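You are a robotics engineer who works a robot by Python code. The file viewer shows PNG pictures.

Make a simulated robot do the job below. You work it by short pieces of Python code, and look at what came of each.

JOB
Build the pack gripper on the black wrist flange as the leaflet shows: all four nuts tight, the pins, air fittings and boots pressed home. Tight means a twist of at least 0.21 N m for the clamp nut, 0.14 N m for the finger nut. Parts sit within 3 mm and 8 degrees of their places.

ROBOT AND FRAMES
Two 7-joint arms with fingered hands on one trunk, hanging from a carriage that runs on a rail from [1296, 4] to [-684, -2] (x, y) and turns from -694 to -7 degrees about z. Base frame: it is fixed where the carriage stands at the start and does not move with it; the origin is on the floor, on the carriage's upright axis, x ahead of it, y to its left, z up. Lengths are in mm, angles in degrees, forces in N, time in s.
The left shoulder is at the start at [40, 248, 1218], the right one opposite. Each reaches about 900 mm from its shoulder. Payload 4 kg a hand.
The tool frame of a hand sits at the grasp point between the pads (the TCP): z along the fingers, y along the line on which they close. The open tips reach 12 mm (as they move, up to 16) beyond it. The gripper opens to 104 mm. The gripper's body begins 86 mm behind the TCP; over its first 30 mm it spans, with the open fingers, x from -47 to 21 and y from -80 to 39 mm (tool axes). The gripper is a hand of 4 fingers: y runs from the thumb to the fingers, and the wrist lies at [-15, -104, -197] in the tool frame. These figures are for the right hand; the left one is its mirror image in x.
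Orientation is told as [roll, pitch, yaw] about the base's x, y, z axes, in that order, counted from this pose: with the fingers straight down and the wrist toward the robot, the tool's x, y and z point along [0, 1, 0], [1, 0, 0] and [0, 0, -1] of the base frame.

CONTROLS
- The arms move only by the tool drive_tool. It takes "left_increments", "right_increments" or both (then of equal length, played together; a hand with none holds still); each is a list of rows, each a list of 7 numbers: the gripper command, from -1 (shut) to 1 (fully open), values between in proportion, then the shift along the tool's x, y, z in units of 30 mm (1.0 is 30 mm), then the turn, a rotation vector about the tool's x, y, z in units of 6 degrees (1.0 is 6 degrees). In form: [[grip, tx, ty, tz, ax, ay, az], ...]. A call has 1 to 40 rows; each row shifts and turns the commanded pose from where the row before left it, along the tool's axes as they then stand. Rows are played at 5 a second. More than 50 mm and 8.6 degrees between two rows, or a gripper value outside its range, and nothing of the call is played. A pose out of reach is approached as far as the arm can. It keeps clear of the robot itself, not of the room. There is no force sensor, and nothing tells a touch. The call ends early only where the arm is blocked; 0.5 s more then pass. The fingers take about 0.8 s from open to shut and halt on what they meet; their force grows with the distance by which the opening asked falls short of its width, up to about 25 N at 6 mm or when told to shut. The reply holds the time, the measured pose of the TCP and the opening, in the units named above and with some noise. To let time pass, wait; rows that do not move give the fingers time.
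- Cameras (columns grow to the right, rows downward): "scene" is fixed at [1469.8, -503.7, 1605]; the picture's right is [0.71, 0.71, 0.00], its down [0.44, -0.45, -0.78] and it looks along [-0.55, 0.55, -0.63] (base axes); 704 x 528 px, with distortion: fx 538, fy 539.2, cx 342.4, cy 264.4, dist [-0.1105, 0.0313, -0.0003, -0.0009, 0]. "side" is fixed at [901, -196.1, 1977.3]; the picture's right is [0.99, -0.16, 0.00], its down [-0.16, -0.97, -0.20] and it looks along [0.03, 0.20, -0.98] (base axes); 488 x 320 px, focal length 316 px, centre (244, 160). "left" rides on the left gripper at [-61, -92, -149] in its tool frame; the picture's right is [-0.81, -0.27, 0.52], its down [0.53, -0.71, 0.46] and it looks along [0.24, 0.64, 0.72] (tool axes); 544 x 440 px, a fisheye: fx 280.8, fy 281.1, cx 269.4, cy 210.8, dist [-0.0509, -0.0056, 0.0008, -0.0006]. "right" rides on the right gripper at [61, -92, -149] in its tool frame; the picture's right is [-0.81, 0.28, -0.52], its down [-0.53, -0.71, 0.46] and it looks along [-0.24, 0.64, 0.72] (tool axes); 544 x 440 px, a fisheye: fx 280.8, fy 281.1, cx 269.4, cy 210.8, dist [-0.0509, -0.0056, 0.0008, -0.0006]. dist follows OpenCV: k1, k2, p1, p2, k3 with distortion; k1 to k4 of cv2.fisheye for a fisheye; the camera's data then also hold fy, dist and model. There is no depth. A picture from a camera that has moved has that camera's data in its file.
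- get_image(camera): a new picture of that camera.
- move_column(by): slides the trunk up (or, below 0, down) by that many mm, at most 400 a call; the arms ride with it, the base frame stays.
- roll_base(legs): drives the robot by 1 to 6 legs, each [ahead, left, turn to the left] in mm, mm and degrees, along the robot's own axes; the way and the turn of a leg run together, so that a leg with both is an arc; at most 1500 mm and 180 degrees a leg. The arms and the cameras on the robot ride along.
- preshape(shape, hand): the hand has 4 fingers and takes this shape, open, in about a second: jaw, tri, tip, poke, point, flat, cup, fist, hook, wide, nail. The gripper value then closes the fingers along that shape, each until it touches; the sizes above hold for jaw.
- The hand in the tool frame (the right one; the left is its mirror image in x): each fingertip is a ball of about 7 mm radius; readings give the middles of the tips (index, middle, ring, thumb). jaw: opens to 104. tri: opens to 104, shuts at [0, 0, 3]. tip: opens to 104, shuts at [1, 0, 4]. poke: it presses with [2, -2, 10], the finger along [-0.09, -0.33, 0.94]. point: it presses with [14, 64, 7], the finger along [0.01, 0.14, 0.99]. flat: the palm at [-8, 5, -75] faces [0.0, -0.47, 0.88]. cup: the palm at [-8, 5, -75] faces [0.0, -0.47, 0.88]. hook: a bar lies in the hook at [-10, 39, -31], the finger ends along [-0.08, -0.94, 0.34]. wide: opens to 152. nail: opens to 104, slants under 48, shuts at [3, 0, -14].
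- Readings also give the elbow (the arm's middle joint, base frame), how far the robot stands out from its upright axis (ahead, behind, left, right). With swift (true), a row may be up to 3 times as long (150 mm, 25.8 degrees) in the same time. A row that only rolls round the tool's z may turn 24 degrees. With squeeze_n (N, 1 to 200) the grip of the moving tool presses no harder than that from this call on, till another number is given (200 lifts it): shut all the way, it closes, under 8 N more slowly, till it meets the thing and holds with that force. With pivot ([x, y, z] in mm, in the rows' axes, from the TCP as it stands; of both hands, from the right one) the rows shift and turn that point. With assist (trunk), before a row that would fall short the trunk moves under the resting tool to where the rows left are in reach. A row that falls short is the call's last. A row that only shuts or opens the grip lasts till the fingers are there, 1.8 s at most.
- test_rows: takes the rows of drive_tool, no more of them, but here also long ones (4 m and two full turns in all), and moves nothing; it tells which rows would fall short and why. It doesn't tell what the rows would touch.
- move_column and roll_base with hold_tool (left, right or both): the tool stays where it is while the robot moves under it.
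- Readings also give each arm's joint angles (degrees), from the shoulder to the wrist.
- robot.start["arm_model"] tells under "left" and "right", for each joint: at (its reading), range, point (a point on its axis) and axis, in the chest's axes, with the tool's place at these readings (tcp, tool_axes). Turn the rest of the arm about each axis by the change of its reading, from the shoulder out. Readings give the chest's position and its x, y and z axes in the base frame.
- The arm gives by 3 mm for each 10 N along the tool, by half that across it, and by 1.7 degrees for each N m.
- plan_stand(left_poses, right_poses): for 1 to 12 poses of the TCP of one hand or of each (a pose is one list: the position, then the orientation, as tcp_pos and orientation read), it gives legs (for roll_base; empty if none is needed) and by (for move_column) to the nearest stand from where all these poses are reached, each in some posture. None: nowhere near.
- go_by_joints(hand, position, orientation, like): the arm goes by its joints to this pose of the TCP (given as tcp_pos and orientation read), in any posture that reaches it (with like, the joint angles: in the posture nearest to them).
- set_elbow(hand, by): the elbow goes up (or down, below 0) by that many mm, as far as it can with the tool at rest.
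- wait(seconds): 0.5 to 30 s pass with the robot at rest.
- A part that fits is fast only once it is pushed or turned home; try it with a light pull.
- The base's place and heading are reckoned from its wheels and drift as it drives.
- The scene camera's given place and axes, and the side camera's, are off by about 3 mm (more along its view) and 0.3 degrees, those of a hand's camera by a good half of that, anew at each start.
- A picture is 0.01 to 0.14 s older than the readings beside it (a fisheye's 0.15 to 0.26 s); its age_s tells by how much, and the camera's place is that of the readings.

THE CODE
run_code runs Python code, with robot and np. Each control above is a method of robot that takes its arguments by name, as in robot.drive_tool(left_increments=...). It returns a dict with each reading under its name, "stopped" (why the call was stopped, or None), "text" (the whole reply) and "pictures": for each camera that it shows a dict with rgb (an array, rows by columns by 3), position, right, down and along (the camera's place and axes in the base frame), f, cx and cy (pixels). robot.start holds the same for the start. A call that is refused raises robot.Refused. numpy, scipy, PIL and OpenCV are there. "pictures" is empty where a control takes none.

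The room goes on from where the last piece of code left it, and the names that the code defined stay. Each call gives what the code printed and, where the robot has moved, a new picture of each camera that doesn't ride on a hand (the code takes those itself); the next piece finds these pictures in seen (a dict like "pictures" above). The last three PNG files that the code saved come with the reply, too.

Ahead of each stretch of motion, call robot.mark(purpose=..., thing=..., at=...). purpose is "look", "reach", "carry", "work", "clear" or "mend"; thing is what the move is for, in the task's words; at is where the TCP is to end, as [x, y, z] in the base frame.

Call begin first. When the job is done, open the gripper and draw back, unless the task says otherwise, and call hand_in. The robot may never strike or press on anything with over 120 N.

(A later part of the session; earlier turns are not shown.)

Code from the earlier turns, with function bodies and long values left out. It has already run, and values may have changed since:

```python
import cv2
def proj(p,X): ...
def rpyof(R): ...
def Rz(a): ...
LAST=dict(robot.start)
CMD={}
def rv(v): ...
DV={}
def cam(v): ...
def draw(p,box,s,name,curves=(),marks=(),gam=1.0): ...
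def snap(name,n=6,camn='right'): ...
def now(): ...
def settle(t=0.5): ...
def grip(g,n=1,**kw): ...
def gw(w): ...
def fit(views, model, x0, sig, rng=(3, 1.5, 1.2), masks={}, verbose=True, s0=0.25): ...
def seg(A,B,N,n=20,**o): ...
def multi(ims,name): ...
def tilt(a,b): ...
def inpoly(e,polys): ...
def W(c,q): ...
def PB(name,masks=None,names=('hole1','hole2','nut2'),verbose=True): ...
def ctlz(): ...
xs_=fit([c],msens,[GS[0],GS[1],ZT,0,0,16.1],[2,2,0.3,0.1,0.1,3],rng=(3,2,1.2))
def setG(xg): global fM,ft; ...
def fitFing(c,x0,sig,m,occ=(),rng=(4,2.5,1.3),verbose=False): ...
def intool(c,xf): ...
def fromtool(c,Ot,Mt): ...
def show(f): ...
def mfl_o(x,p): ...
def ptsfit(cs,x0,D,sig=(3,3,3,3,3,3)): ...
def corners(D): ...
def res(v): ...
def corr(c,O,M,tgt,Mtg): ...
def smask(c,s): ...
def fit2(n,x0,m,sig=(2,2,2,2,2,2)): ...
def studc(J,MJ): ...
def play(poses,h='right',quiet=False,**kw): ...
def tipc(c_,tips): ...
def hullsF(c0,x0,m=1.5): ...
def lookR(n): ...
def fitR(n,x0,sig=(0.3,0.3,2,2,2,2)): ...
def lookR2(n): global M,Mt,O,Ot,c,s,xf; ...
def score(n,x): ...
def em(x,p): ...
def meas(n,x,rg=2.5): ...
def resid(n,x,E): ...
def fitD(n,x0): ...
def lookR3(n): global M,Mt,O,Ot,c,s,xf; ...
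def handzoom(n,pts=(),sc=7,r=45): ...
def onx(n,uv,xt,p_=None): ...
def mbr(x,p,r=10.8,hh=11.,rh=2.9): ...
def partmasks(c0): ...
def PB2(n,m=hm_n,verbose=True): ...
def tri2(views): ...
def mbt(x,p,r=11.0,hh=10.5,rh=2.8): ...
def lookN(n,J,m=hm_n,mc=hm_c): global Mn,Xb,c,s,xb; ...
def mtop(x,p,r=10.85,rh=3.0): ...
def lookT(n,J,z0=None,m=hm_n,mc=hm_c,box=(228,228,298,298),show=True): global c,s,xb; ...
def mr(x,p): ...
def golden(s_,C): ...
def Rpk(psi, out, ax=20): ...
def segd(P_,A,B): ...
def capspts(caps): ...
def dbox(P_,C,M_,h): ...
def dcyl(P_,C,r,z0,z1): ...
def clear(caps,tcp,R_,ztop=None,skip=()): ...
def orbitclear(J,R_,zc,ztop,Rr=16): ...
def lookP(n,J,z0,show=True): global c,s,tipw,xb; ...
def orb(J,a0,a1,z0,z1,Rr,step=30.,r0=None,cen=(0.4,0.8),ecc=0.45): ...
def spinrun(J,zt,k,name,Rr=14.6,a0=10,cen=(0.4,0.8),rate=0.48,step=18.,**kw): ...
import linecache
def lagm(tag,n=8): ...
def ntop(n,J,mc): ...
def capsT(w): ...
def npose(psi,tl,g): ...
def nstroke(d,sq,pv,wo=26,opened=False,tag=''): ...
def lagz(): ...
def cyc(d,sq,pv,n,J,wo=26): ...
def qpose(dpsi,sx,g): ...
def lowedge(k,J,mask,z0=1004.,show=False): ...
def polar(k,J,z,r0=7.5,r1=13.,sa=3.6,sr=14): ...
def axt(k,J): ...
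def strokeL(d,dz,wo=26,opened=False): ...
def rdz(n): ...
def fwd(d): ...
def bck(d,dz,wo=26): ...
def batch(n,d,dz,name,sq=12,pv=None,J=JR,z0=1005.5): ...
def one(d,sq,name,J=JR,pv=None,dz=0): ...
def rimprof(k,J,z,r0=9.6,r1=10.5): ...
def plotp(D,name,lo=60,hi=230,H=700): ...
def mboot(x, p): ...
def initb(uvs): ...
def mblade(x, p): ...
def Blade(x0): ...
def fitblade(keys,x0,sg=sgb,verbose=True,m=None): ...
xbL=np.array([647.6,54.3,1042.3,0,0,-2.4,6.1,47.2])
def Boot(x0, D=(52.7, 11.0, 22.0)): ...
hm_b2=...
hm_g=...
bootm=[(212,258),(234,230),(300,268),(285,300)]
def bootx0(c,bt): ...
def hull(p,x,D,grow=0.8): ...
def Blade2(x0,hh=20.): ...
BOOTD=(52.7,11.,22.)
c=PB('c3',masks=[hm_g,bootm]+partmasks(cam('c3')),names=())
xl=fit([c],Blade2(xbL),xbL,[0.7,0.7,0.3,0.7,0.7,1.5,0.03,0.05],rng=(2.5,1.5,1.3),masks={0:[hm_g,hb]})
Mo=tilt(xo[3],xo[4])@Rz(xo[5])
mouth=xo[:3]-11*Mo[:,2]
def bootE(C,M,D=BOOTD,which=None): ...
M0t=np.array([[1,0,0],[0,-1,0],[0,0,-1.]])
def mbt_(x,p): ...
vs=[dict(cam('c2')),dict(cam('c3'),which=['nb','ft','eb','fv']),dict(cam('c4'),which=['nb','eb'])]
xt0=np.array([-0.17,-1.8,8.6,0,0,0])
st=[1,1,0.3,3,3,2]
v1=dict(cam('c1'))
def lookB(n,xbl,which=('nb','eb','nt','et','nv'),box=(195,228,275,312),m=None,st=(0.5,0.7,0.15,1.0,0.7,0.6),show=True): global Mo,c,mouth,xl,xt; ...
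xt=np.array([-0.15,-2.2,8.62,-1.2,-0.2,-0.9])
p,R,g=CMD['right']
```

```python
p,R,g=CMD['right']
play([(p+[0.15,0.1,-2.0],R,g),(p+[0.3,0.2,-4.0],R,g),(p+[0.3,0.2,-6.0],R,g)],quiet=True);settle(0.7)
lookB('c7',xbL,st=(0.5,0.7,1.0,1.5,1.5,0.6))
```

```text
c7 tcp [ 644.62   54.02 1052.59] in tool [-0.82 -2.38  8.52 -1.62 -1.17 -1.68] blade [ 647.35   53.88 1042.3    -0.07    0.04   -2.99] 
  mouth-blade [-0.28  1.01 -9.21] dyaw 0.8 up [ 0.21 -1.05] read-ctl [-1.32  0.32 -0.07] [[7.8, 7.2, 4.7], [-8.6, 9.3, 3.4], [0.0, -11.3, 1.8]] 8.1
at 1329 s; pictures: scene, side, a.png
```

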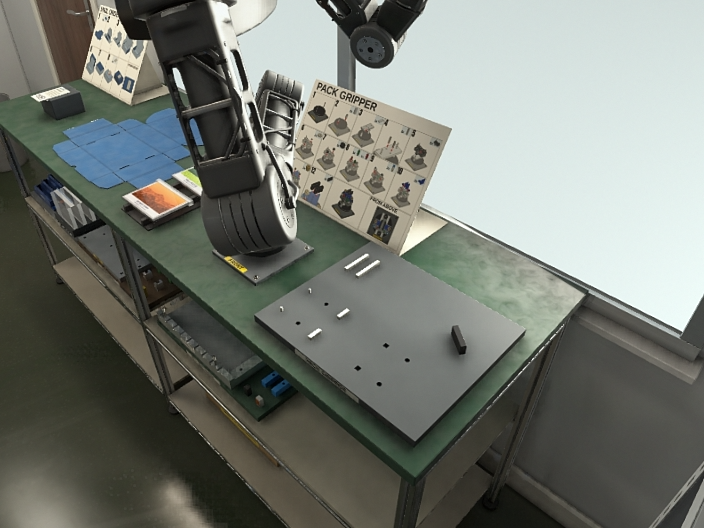

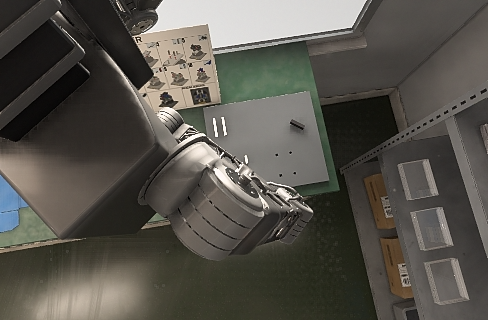

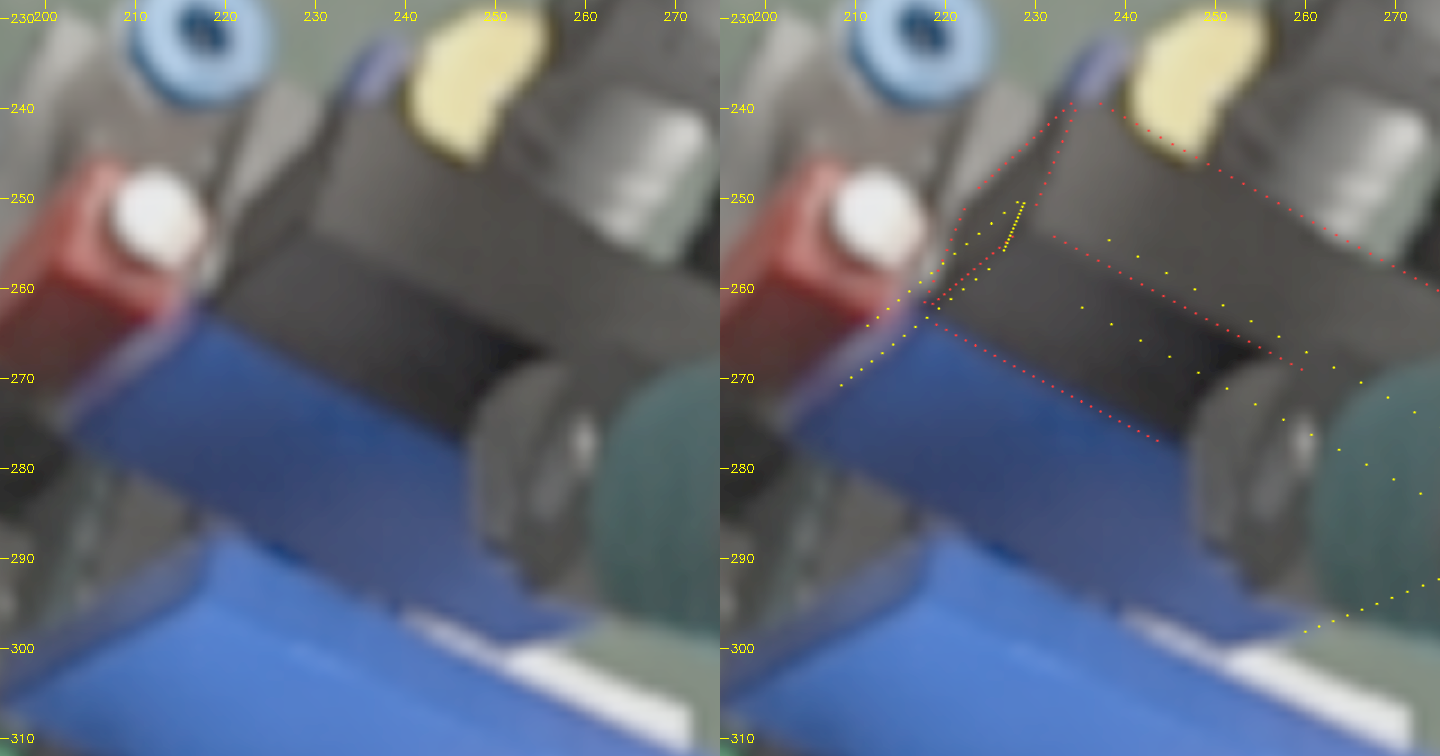

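```python
robot.mark(purpose='work',thing='first black boot',at=[645,54,1043])
p,R,g=CMD['right']
play([(p+[0.1,-0.1,-2.0],R,g),(p+[0.2,-0.2,-4.0],R,g),(p+[0.2,-0.2,-6.0],R,g)],quiet=True);settle(0.6)
lookB('c8',xbL,st=(0.5,0.5,2.0,1.0,1.5,0.6))
```

```text
c8 tcp [ 644.44   53.26 1047.23] in tool [-0.69 -2.32  8.32 -1.39 -2.   -1.85] blade [ 647.23   53.64 1042.3    -0.11    0.06   -3.02] 
  mouth-blade [ -0.35   0.54 -14.37] dyaw 1.0 up [-0.07 -1.94] read-ctl [-1.2  -0.44 -0.26] [[7.8, 7.2, 4.7], [-8.6, 9.3, 3.4], [-0.1, -10.6, 2.1]] 8.1
at 1331 s; pictures: scene, side, a.png
```

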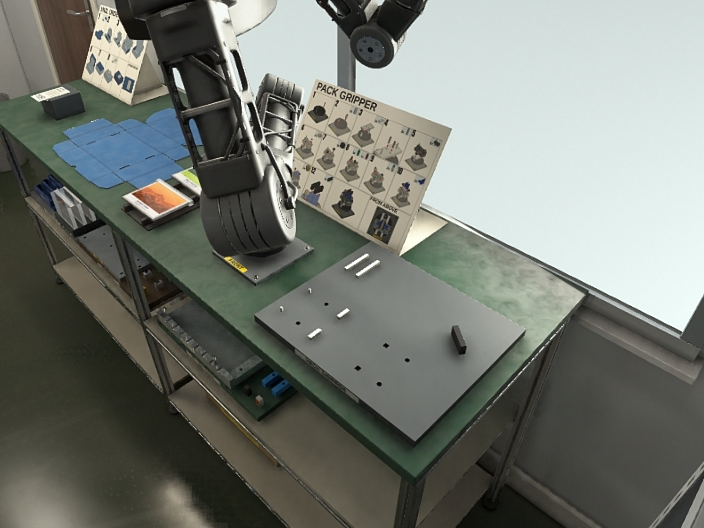

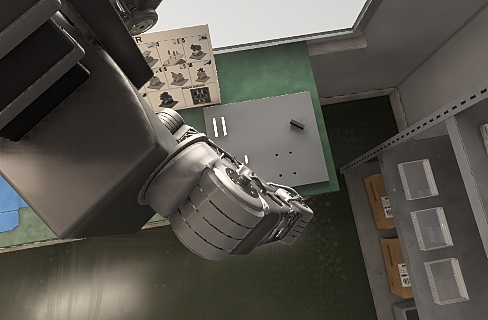

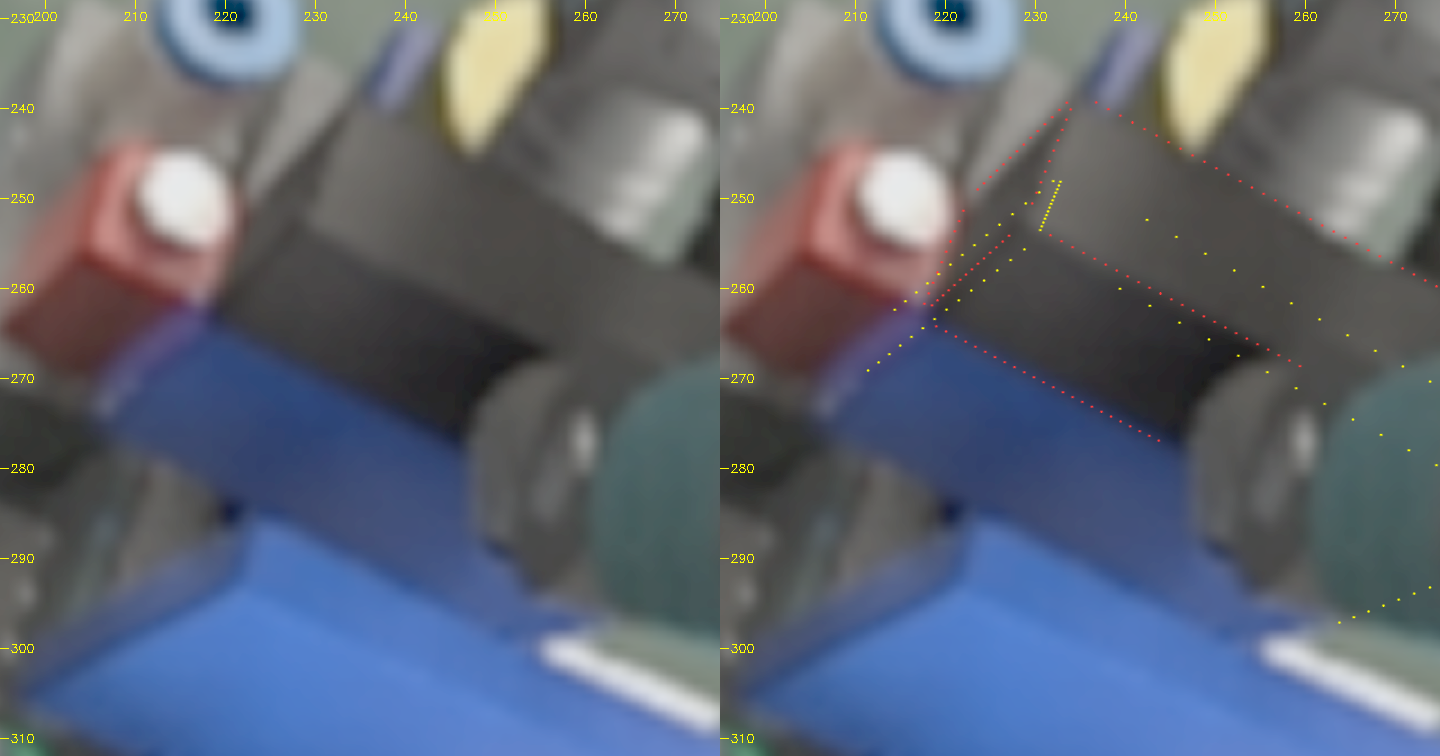

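```python
p,R,g=CMD['right']
play([(p+[0.1,0,-2.0],R,g),(p+[0.15,0,-4.0],R,g)],quiet=True);settle(0.6)
lookB('c9',xbL,st=(0.5,0.4,3.0,1.0,1.5,0.6))
```

```text
c9 tcp [ 644.94   53.78 1043.89] in tool [-0.47 -2.24  7.98 -1.69 -1.74 -1.74] blade [ 647.38   53.9  1042.3    -0.06    0.03   -2.92] 
  mouth-blade [ -0.18   0.52 -17.37] dyaw 0.8 up [ 0.28 -1.64] read-ctl [ 0.33 -0.64  2.24] [[9.0, 9.0, 4.0], [-8.6, 9.3, 3.4], [1.3, -12.1, 3.0]] 7.4
at 1332 s; pictures: scene, side, a.png
```

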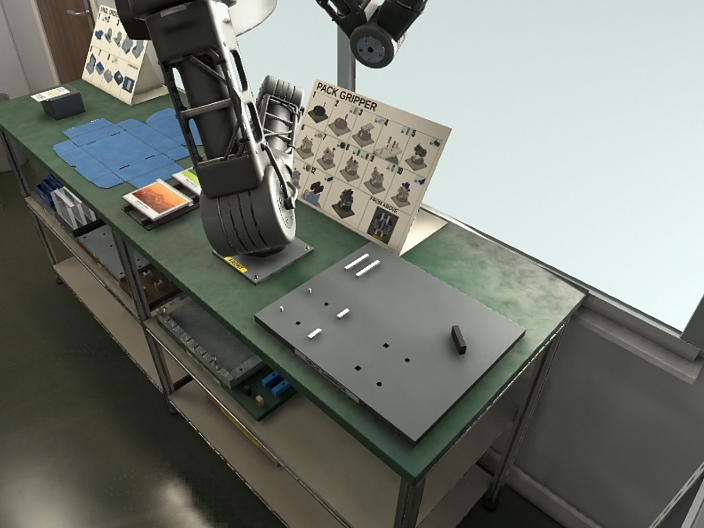

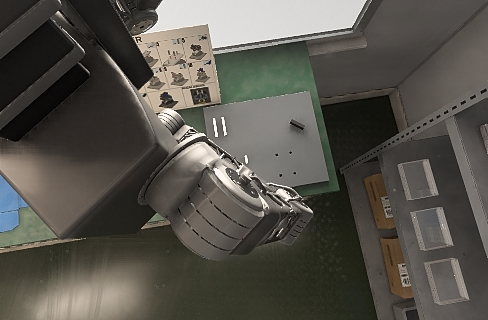

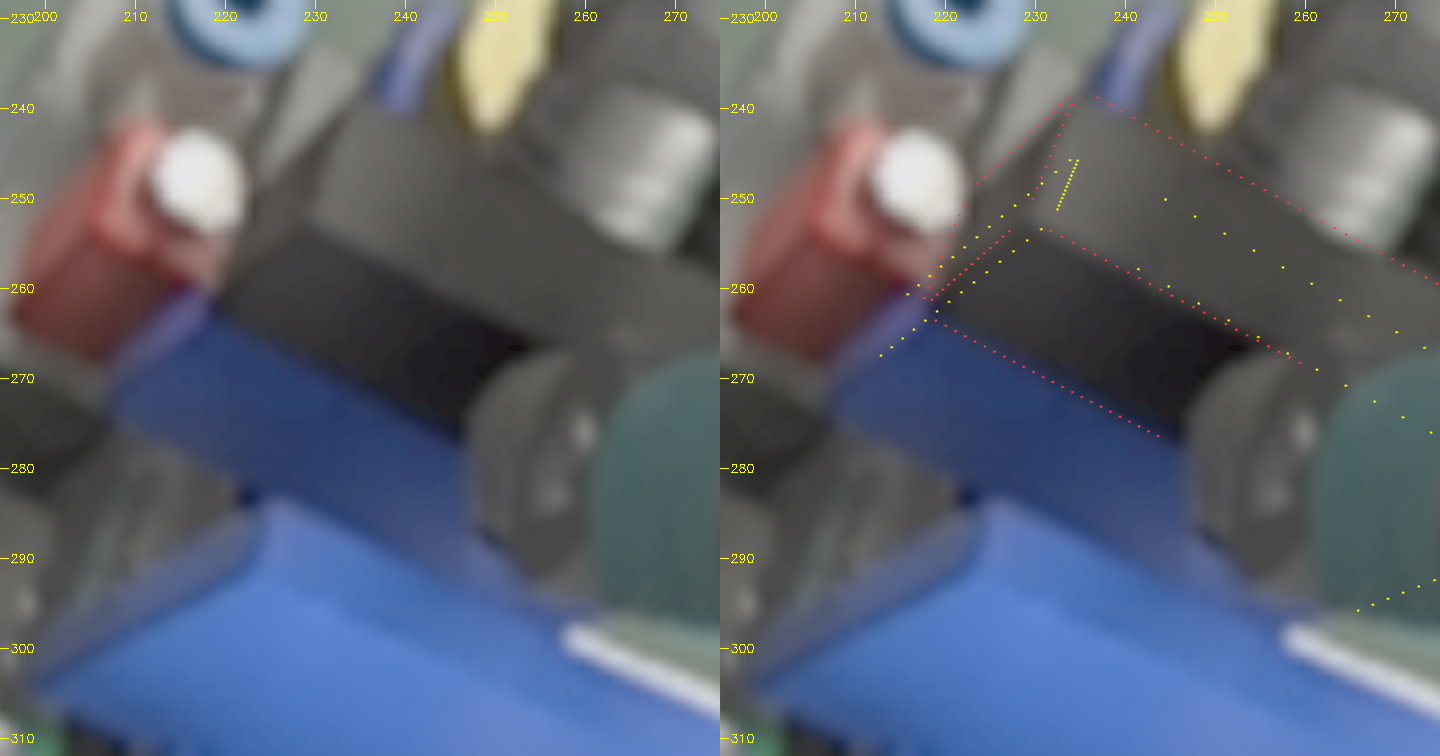

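```python
p,R,g=CMD['right'];tz=c['tcp'][2]-1.7   # unloaded true height of the present command
print(p,tz)
dzc=p[2]-tz
play([(p,R,gw(17)),(p+[0.4,0,5],R,gw(17)),(p+[0.9,0.3,13],R,gw(17)),(p+[1.0,0.4,18.5],R,gw(12)),(p+[1.0,0.4,18.5],R,-1)],quiet=True,squeeze_n=12);settle(0.5)
hm_s=[(247,266),(262,262),(275,262),(262,255),(250,250),(250,215),(290,160),(330,135),(544,170),(544,330),(400,335),(360,280),(315,315),(270,312),(245,295)]
def lookS(n,xbl,z0,which=('nb','eb','nt','et','nv','fv'),box=(190,225,280,320),m=None,show=True):
    global c,xs_
    m=hm_s if m is None else m
    snap(n,12)
    if n not in DV: DV[n]=np.array(lookB.dv)
    c=PB(n,masks=[m,[(200,268),(230,228),(300,268),(285,310)]]+partmasks(cam(n)),names=(),verbose=False);lookB.dv=DV[n]
    sg_=1 if abs(rpyof(c['R'])[2])>90 else -1
    def md(x,p,wh=which):
        M=tilt(x[3],x[4])@Rz(x[5]-90*sg_);return bootE(np.array(x[:3])-11*M[:,2],M,which=wh)
    xs_=fit([c],md,np.r_[xbl[0]-0.3,xbl[1],z0,0,0,xbl[5]],[0.25,0.3,3,0.7,0.5,0.7],rng=(2.5,1.5,1.0),masks={0:[m]},verbose=False)
    print(n,'tcp',c['tcp'],'boot top',xs_,'in tool',c['R'].T@(xs_[:3]-c['tcp']),'read-ctl',now()[0]-ctlz(),np.array(LAST['right_fingertips'])[[0,1,3]].tolist(),LAST['right_grip_width'])
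    if show: multi([draw(c,box,8,'a.png',[],gam=0.5),draw(c,box,8,'a.png',[q[0] for q in md(xs_,c,None)]+[(q[0],(255,255,0)) for q in Blade2(xbl)(xbl,c)],gam=0.5)],'a.png')
xbL=np.array([647.4,53.95,1042.3,0,0,-2.8,6.1,47.2])
lookS('c10',xbL,1046.9)
```

```text
[ 646.14   52.11 1041.96] 1042.186276440955
c10 tcp [ 646.35   53.67 1061.27] boot top [ 647.11   54.12 1045.75    1.21    0.61   -2.34] in tool [-0.48 -0.62 15.53] read-ctl [-0.2  -0.36  0.03] [[8.8, 1.6, 3.5], [-10.2, 2.0, 3.1], [0.5, -3.3, 2.0]] 0.0
at 1336 s; pictures: scene, side, a.png
```

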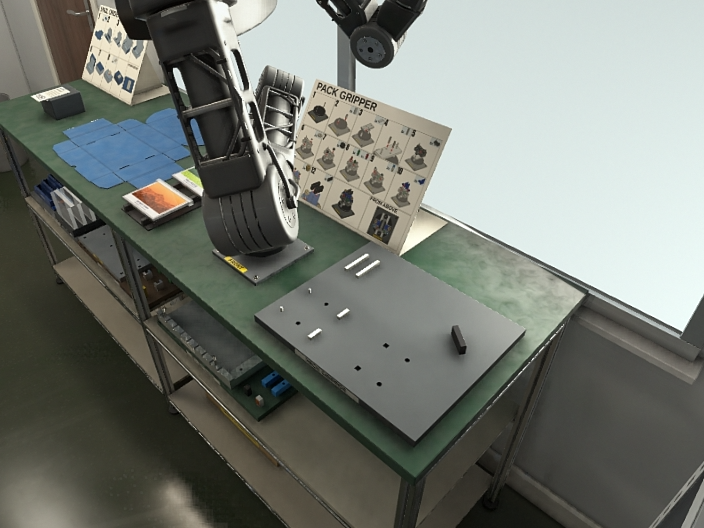

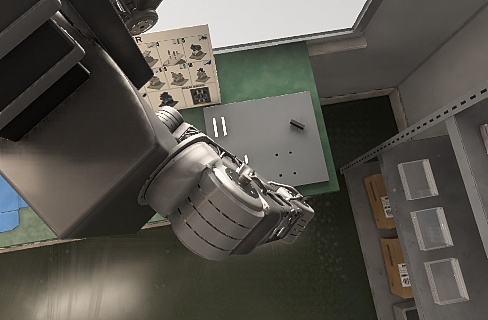

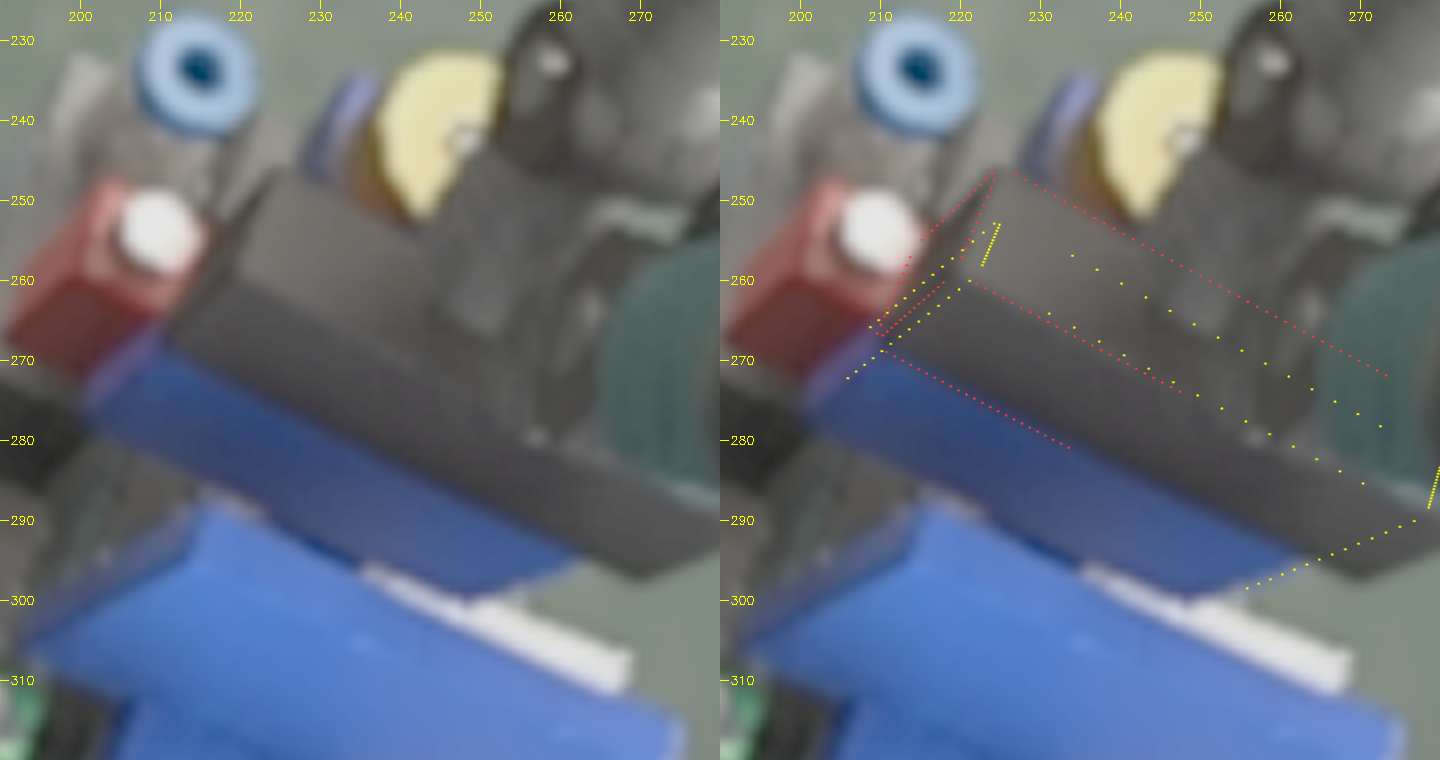

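```python
p,R,g=CMD['right'];z10=xs_[2]
play([(p+[0,0,-z],R,g) for z in (3,6,8,10)],quiet=True);settle(0.5);lookS('c11',xbL,z10-0.5,show=False)
play([(p+[0,0,-z],R,g) for z in (12,14,15.5)],quiet=True);settle(0.5);lookS('c12',xbL,xs_[2]-0.3)
```

```text
c11 tcp [ 644.74   53.02 1054.76] boot top [ 647.06   53.92 1045.39    0.43    0.19   -2.3 ] in tool [-1.08 -2.22  9.37] read-ctl [-0.27 -1.02  4.01] [[8.9, 0.7, 3.3], [-10.2, 2.0, 3.1], [-1.2, -2.7, 1.9]] 0.0
c12 tcp [ 643.27   52.45 1054.09] boot top [ 647.09   54.   1045.08    0.32    0.22   -2.32] in tool [-1.82 -3.72  9.  ] read-ctl [-2.21 -2.58  9.86] [[7.9, 0.1, 2.8], [-8.8, 2.6, 2.8], [-0.8, -5.3, 3.0]] 0.0
at 1339 s; pictures: scene, side, a.png
```

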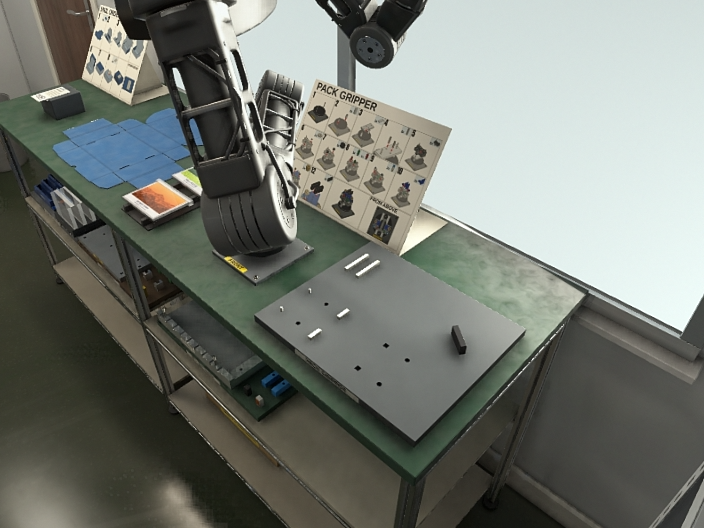

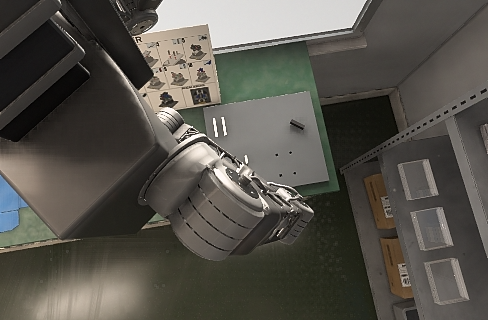

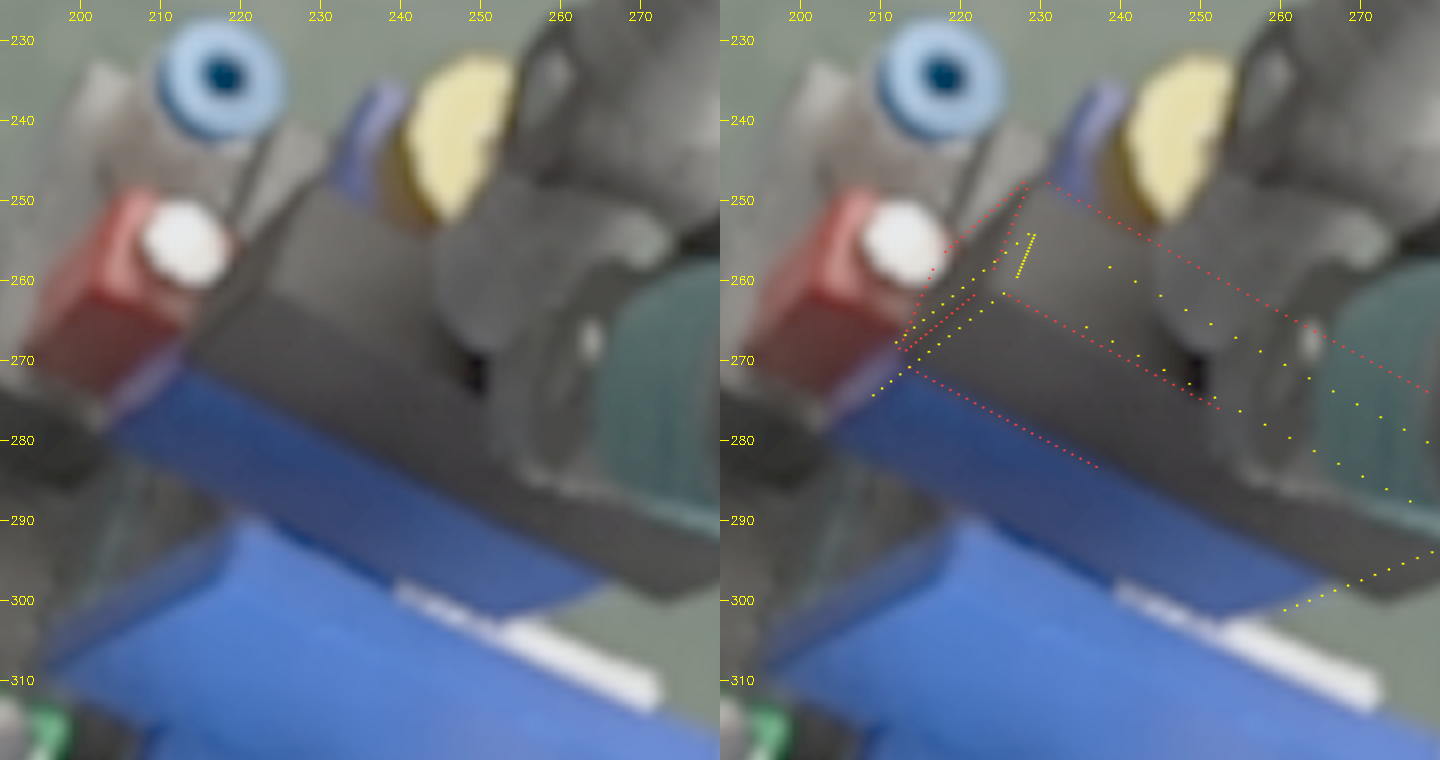

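```python
p,R,g=CMD['right'];p0=p+[0,0,15.5]   # command of the hover at true z 1061.3
pg=p0+[-0.5,0,-18.3]
play([(p+[0,0,5],R,g),(p+[0,0,11],R,g),(p0,R,g),(p0,R,gw(19)),(p0+[-0.3,0,-7],R,gw(19)),(p0+[-0.5,0,-14],R,gw(19)),(pg,R,gw(19))],quiet=True,squeeze_n=200);settle(0.5)
lookS('c13',xbL,1045.1,m=hm_b2,show=False)
grip(gw(7.5),2,squeeze_n=5);settle(0.5);lookS('c14',xbL,1045.1,m=hm_g,show=False)
p,R,g=CMD['right'];play([(p+[0,0,z],R,g) for z in (2,4)],quiet=True);settle(0.6);lookS('c15',xbL,1045.5,m=hm_g)
```

```text
c13 tcp [ 645.09   53.37 1043.83] boot top [ 647.09   54.04 1044.27    0.08    0.59   -2.78] in tool [-0.82 -1.95 -0.42] read-ctl [-1.73 -1.43  0.74] [[9.3, 16.4, 4.3], [-8.1, 16.2, 4.1], [0.4, -15.5, 2.9]] 17.7
c14 tcp [ 646.42   53.31 1043.15] boot top [ 647.14   54.23 1043.89    0.66    0.77   -2.84] in tool [-0.97 -0.66 -0.73] read-ctl [ 0.78  0.02 -0.06] [[8.9, 11.8, 4.2], [-8.8, 12.3, 3.5], [-0.4, -11.1, 2.9]] 10.5
c15 tcp [ 645.37   53.9  1046.59] boot top [ 647.18   54.25 1047.98    0.38   -0.35   -2.79] in tool [-0.47 -1.8  -1.37] read-ctl [-1.05 -0.    0.18] [[8.7, 10.9, 3.6], [-8.8, 12.3, 3.5], [0.1, -11.8, 2.7]] 10.1
at 1345 s; pictures: scene, side, a.png
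```

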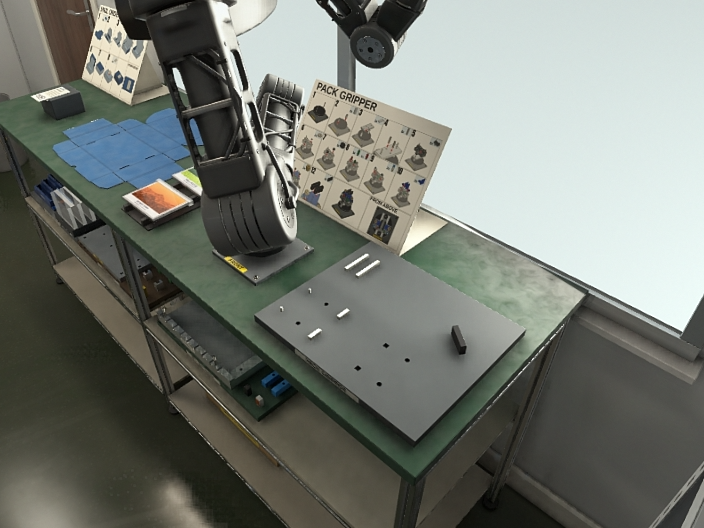

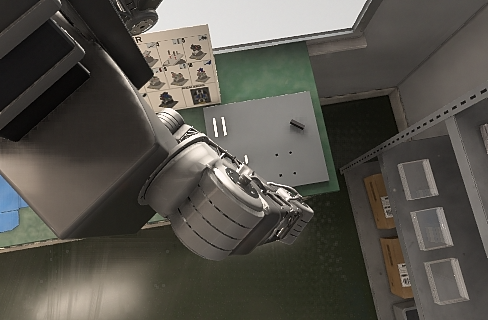

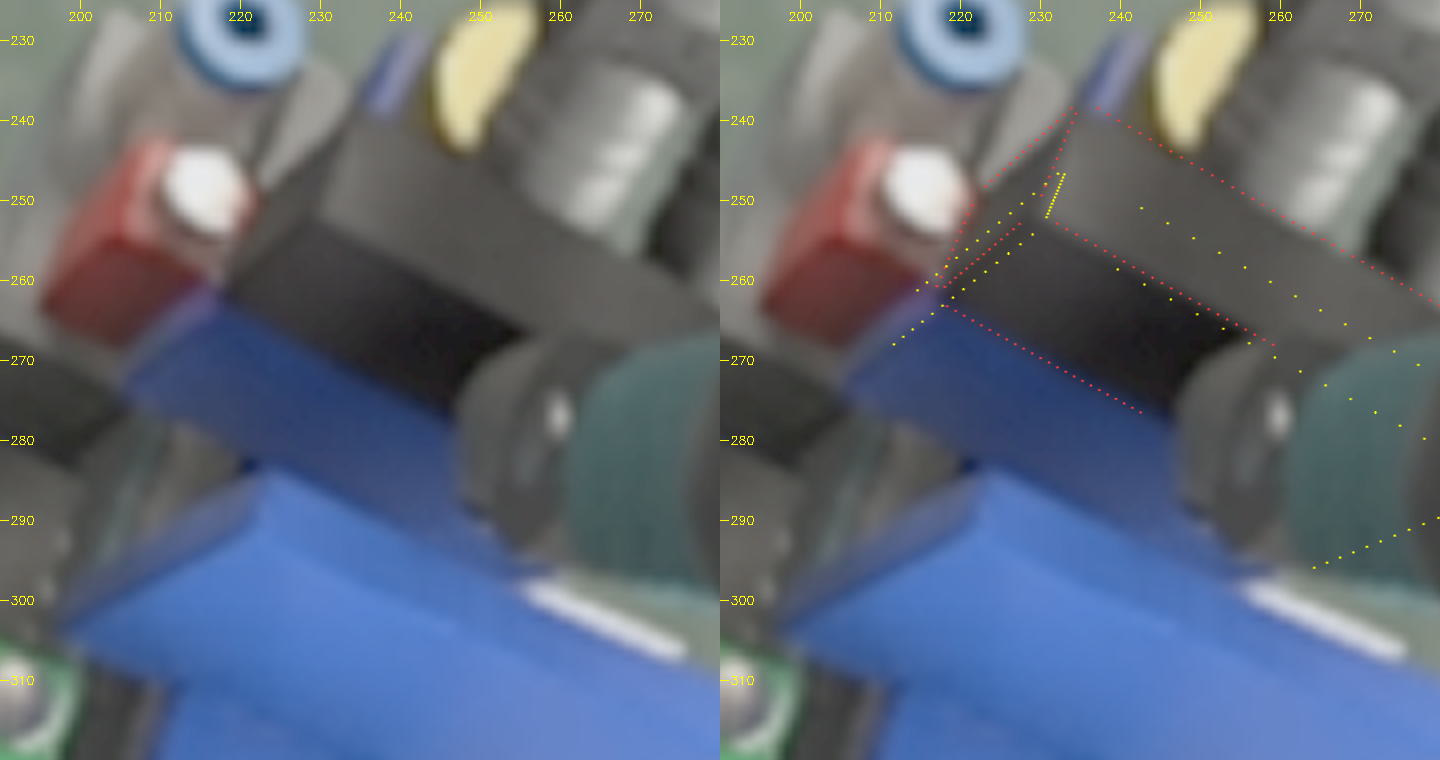

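```python
def bottomz(n,xbl,z0,m,span=(-2,-20),dx=-0.25):
    cc=cam(n);sg_=1 if abs(rpyof(cc['R'])[2])>90 else -1;M=Rz(xbl[5]-90*sg_);z=z0
    for it in range(3):
        P_=np.array([np.r_[xbl[0]+dx,xbl[1],z]+M@[26.35+t,5.5,0] for t in np.linspace(span[0],span[1],30)]);U=proj(cc,P_);dn=proj(cc,P_-[0,0,1])-U
        ts=np.linspace(-3.5,3.5,71);im=cc['rgb'].astype(np.float32);f=im[...,2]-im[...,0];pts=U[:,None]+ts[None,:,None]*dn[:,None]
        pr=cv2.remap(f,pts[...,0].astype(np.float32),pts[...,1].astype(np.float32),cv2.INTER_LINEAR);ok=~inpoly(U,[m]);pm=pr[ok].mean(0)
        z-=np.interp((pm[:8].mean()+pm[-8:].mean())/2,np.maximum.accumulate(pm),ts)
    return round(z+22,2)
for n,z0 in (('c7',1055),('c8',1050),('c9',1046.5),('c10',1046),('c11',1045),('c12',1045),('c13',1044.5),('c14',1044.5),('c15',1048)):
    print(n,cam(n)['tcp'],DV[n][:3],bottomz(n,xbL,z0-22,hm_g))
multi([draw(cam(k),(200,240,250,290),7,'a.png',[],gam=0.5) for k in ('c9','c13','c14','c15')],'a.png')
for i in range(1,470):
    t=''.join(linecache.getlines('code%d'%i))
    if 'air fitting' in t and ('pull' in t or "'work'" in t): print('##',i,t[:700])
```

```text
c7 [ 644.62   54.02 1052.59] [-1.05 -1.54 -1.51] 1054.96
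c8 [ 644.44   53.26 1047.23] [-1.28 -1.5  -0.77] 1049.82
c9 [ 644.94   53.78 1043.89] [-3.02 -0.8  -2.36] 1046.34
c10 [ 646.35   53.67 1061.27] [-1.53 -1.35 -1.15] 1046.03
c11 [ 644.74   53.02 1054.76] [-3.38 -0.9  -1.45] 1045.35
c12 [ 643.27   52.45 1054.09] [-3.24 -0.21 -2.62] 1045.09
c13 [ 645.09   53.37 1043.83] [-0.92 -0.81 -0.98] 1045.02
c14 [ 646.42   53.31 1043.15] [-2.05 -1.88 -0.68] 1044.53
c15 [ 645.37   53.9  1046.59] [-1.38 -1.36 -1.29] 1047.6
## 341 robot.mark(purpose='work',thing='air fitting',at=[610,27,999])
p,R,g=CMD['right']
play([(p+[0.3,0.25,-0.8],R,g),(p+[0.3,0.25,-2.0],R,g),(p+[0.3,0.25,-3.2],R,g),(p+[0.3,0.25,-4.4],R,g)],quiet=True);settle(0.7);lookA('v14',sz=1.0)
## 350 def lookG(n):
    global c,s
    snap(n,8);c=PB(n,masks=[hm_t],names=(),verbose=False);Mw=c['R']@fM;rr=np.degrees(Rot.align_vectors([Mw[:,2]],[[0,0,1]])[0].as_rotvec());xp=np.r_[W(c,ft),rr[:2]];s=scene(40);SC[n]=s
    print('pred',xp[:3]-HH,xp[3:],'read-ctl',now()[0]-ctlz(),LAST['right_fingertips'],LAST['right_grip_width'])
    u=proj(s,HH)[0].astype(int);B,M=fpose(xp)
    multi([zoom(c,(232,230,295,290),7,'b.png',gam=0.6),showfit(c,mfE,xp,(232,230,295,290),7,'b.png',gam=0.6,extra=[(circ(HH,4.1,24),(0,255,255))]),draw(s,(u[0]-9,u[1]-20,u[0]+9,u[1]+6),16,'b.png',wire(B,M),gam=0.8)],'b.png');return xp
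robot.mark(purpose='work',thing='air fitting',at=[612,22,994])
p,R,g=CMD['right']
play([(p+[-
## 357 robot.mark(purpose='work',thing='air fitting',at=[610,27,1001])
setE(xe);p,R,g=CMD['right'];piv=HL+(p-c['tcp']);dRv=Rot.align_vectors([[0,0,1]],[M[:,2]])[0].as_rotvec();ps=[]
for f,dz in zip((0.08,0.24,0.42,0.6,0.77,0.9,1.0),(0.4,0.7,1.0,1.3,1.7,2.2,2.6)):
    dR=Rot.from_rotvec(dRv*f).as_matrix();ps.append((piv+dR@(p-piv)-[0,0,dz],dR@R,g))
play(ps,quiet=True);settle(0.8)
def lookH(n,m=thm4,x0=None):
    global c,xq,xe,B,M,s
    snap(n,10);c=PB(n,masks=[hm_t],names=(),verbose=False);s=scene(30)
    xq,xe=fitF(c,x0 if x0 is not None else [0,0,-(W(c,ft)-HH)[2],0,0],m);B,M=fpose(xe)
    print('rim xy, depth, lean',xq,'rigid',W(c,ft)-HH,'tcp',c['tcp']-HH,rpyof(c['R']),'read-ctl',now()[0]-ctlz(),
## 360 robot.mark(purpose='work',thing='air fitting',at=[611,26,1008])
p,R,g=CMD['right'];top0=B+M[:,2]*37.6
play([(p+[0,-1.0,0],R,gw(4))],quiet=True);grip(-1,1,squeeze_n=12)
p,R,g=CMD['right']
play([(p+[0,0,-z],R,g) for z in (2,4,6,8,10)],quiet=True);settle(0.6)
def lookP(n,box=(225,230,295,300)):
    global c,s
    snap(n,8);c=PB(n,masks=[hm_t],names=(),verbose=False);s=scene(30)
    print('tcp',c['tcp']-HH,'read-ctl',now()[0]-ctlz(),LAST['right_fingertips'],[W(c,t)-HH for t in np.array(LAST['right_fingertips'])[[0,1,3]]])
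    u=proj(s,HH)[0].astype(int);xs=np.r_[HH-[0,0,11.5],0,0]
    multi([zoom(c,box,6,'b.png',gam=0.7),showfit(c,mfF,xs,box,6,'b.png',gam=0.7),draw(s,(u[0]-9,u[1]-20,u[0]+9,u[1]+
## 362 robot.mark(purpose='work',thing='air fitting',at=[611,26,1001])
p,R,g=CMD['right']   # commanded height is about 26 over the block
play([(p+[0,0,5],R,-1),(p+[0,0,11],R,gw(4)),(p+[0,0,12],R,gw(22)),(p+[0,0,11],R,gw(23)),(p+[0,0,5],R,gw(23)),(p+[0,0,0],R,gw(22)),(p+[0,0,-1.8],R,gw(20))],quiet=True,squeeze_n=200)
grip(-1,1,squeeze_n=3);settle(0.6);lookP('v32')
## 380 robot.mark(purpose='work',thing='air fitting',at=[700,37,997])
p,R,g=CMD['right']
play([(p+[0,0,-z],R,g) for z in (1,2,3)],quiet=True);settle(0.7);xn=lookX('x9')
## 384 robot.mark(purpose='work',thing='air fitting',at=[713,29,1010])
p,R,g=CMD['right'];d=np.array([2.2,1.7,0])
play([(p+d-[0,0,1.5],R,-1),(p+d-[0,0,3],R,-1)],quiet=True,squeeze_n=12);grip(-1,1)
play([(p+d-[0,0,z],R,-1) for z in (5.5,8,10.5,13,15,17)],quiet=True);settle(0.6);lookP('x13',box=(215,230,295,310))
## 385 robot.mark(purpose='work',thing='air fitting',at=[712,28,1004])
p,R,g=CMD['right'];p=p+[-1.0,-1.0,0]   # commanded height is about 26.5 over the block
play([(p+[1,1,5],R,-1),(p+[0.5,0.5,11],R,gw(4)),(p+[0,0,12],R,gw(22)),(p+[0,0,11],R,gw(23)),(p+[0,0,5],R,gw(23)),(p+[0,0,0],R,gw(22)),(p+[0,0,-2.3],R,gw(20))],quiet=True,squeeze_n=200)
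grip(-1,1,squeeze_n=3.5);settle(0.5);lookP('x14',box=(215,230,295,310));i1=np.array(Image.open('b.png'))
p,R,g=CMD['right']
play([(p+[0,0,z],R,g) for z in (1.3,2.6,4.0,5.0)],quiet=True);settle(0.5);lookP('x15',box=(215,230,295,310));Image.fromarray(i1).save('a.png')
at 1345 s; pictures: a.png
```

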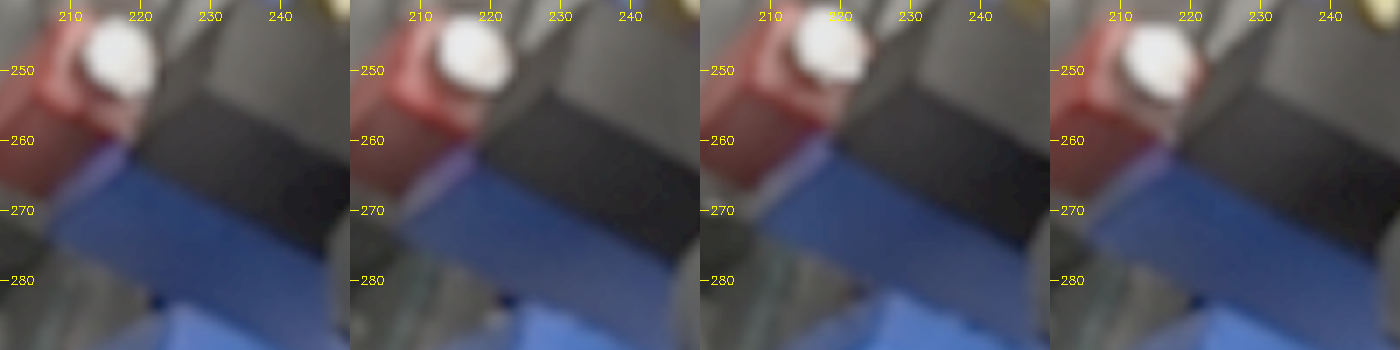

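```python
robot.mark(purpose='mend',thing='first black boot',at=[645.4,53.9,1071])
p,R,g=CMD['right'];p15=p.copy()
play([(p+[0,0,z],R,g) for z in (3,8,14,20,24.5)],quiet=True,squeeze_n=7);settle(0.8)
xt=np.array([-0.3,-1.8,9.6,-1.2,-0.2,-0.9]);lookB('c16',xbL,which=('nb','eb','nt','et','nv','fv','ft'),st=(0.7,0.7,0.3,2,1.5,1))
print(p15,CMD['right'][0])
```

```text
c16 tcp [ 645.4    53.82 1070.94] in tool [-0.75 -1.44  9.6   1.46 -0.32 -1.31] blade [ 647.27   53.79 1042.3     0.05   -0.02   -3.02] 
  mouth-blade [0.27 0.69 8.07] dyaw 0.5 up [-2.96 -0.01] read-ctl [-0.67 -0.96  0.27] [[8.1, 11.2, 4.2], [-9.4, 10.6, 4.2], [0.0, -11.4, 2.4]] 10.4
[ 646.64   52.51 1046.16] [ 646.64   52.51 1070.66]
at 1347 s; pictures: scene, side, a.png
```

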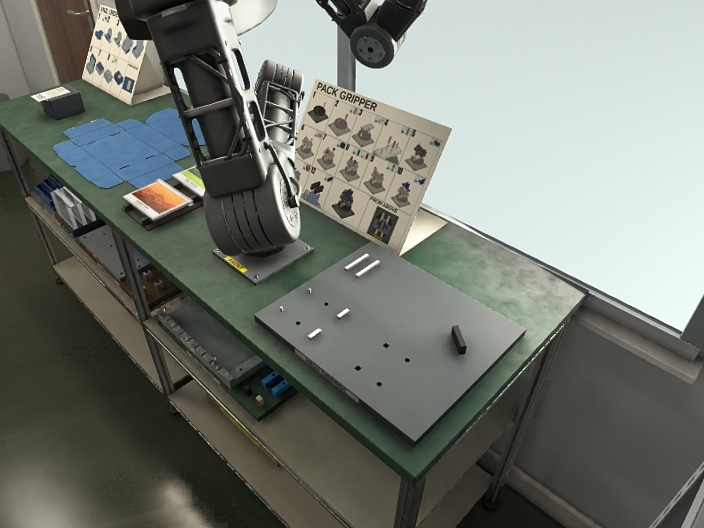

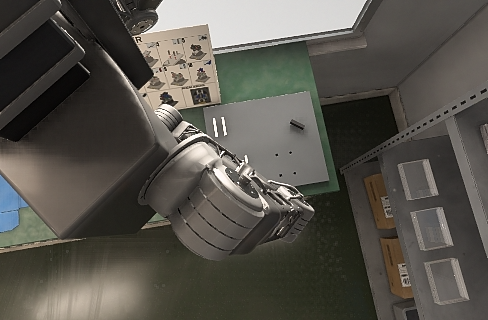

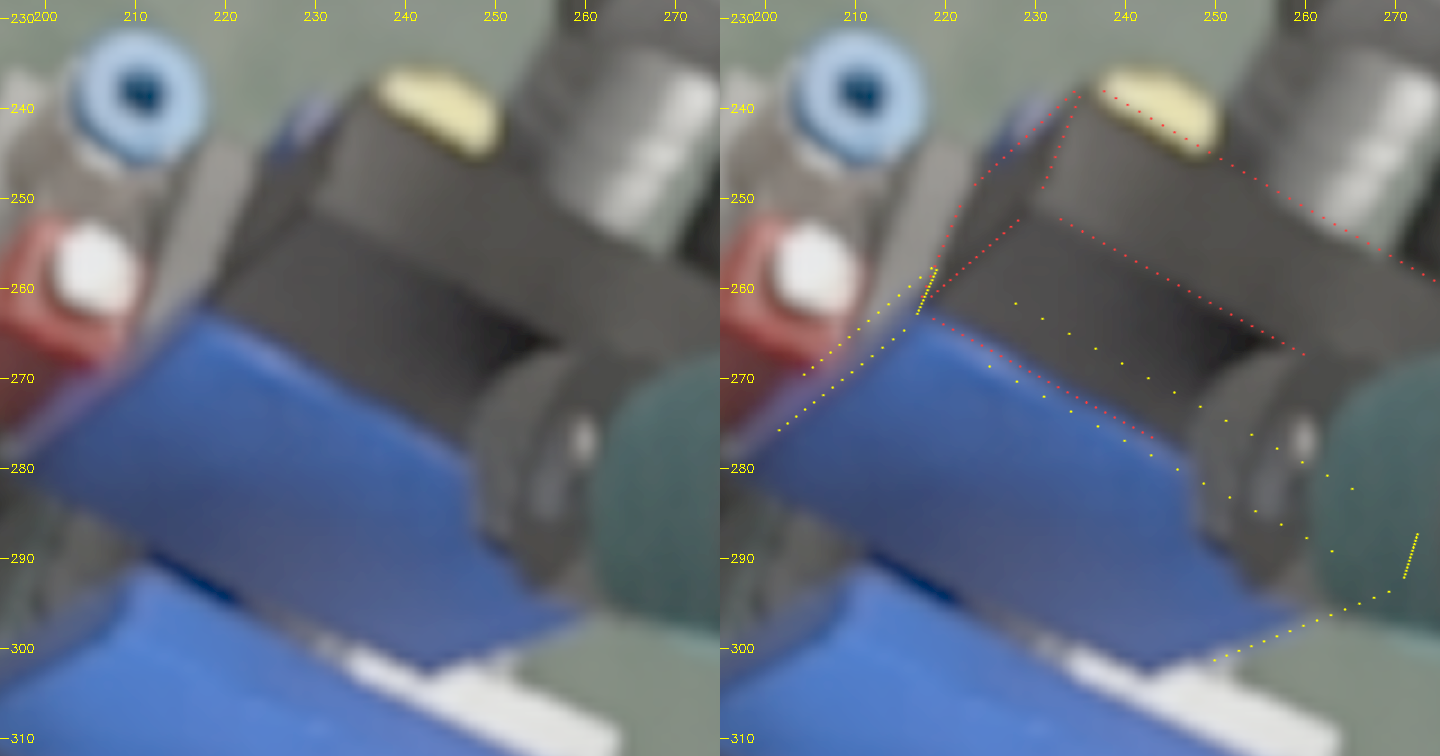

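```python
p,R,g=CMD['right'];d=np.array([-0.3,-0.1,0])
play([(p+d*min(1,z/4)+[0,0,-z],R,g) for z in (2.5,5,7,9,11)],quiet=True);settle(0.6)
lookB('c17',xbL,st=(0.5,0.7,1.0,1.5,1.5,0.6))
```

```text
c17 tcp [ 645.2    53.48 1061.25] in tool [-0.83 -1.2   9.22  2.68 -0.87 -1.16] blade [ 647.3    53.79 1042.3    -0.03    0.02   -2.89] 
  mouth-blade [-0.01  0.53 -1.24] dyaw 0.2 up [-4.09 -0.49] read-ctl [-0.94 -2.16  0.2 ] [[8.1, 11.2, 4.2], [-9.0, 10.9, 2.8], [0.6, -10.3, 2.9]] 10.2
at 1349 s; pictures: scene, side, a.png
```

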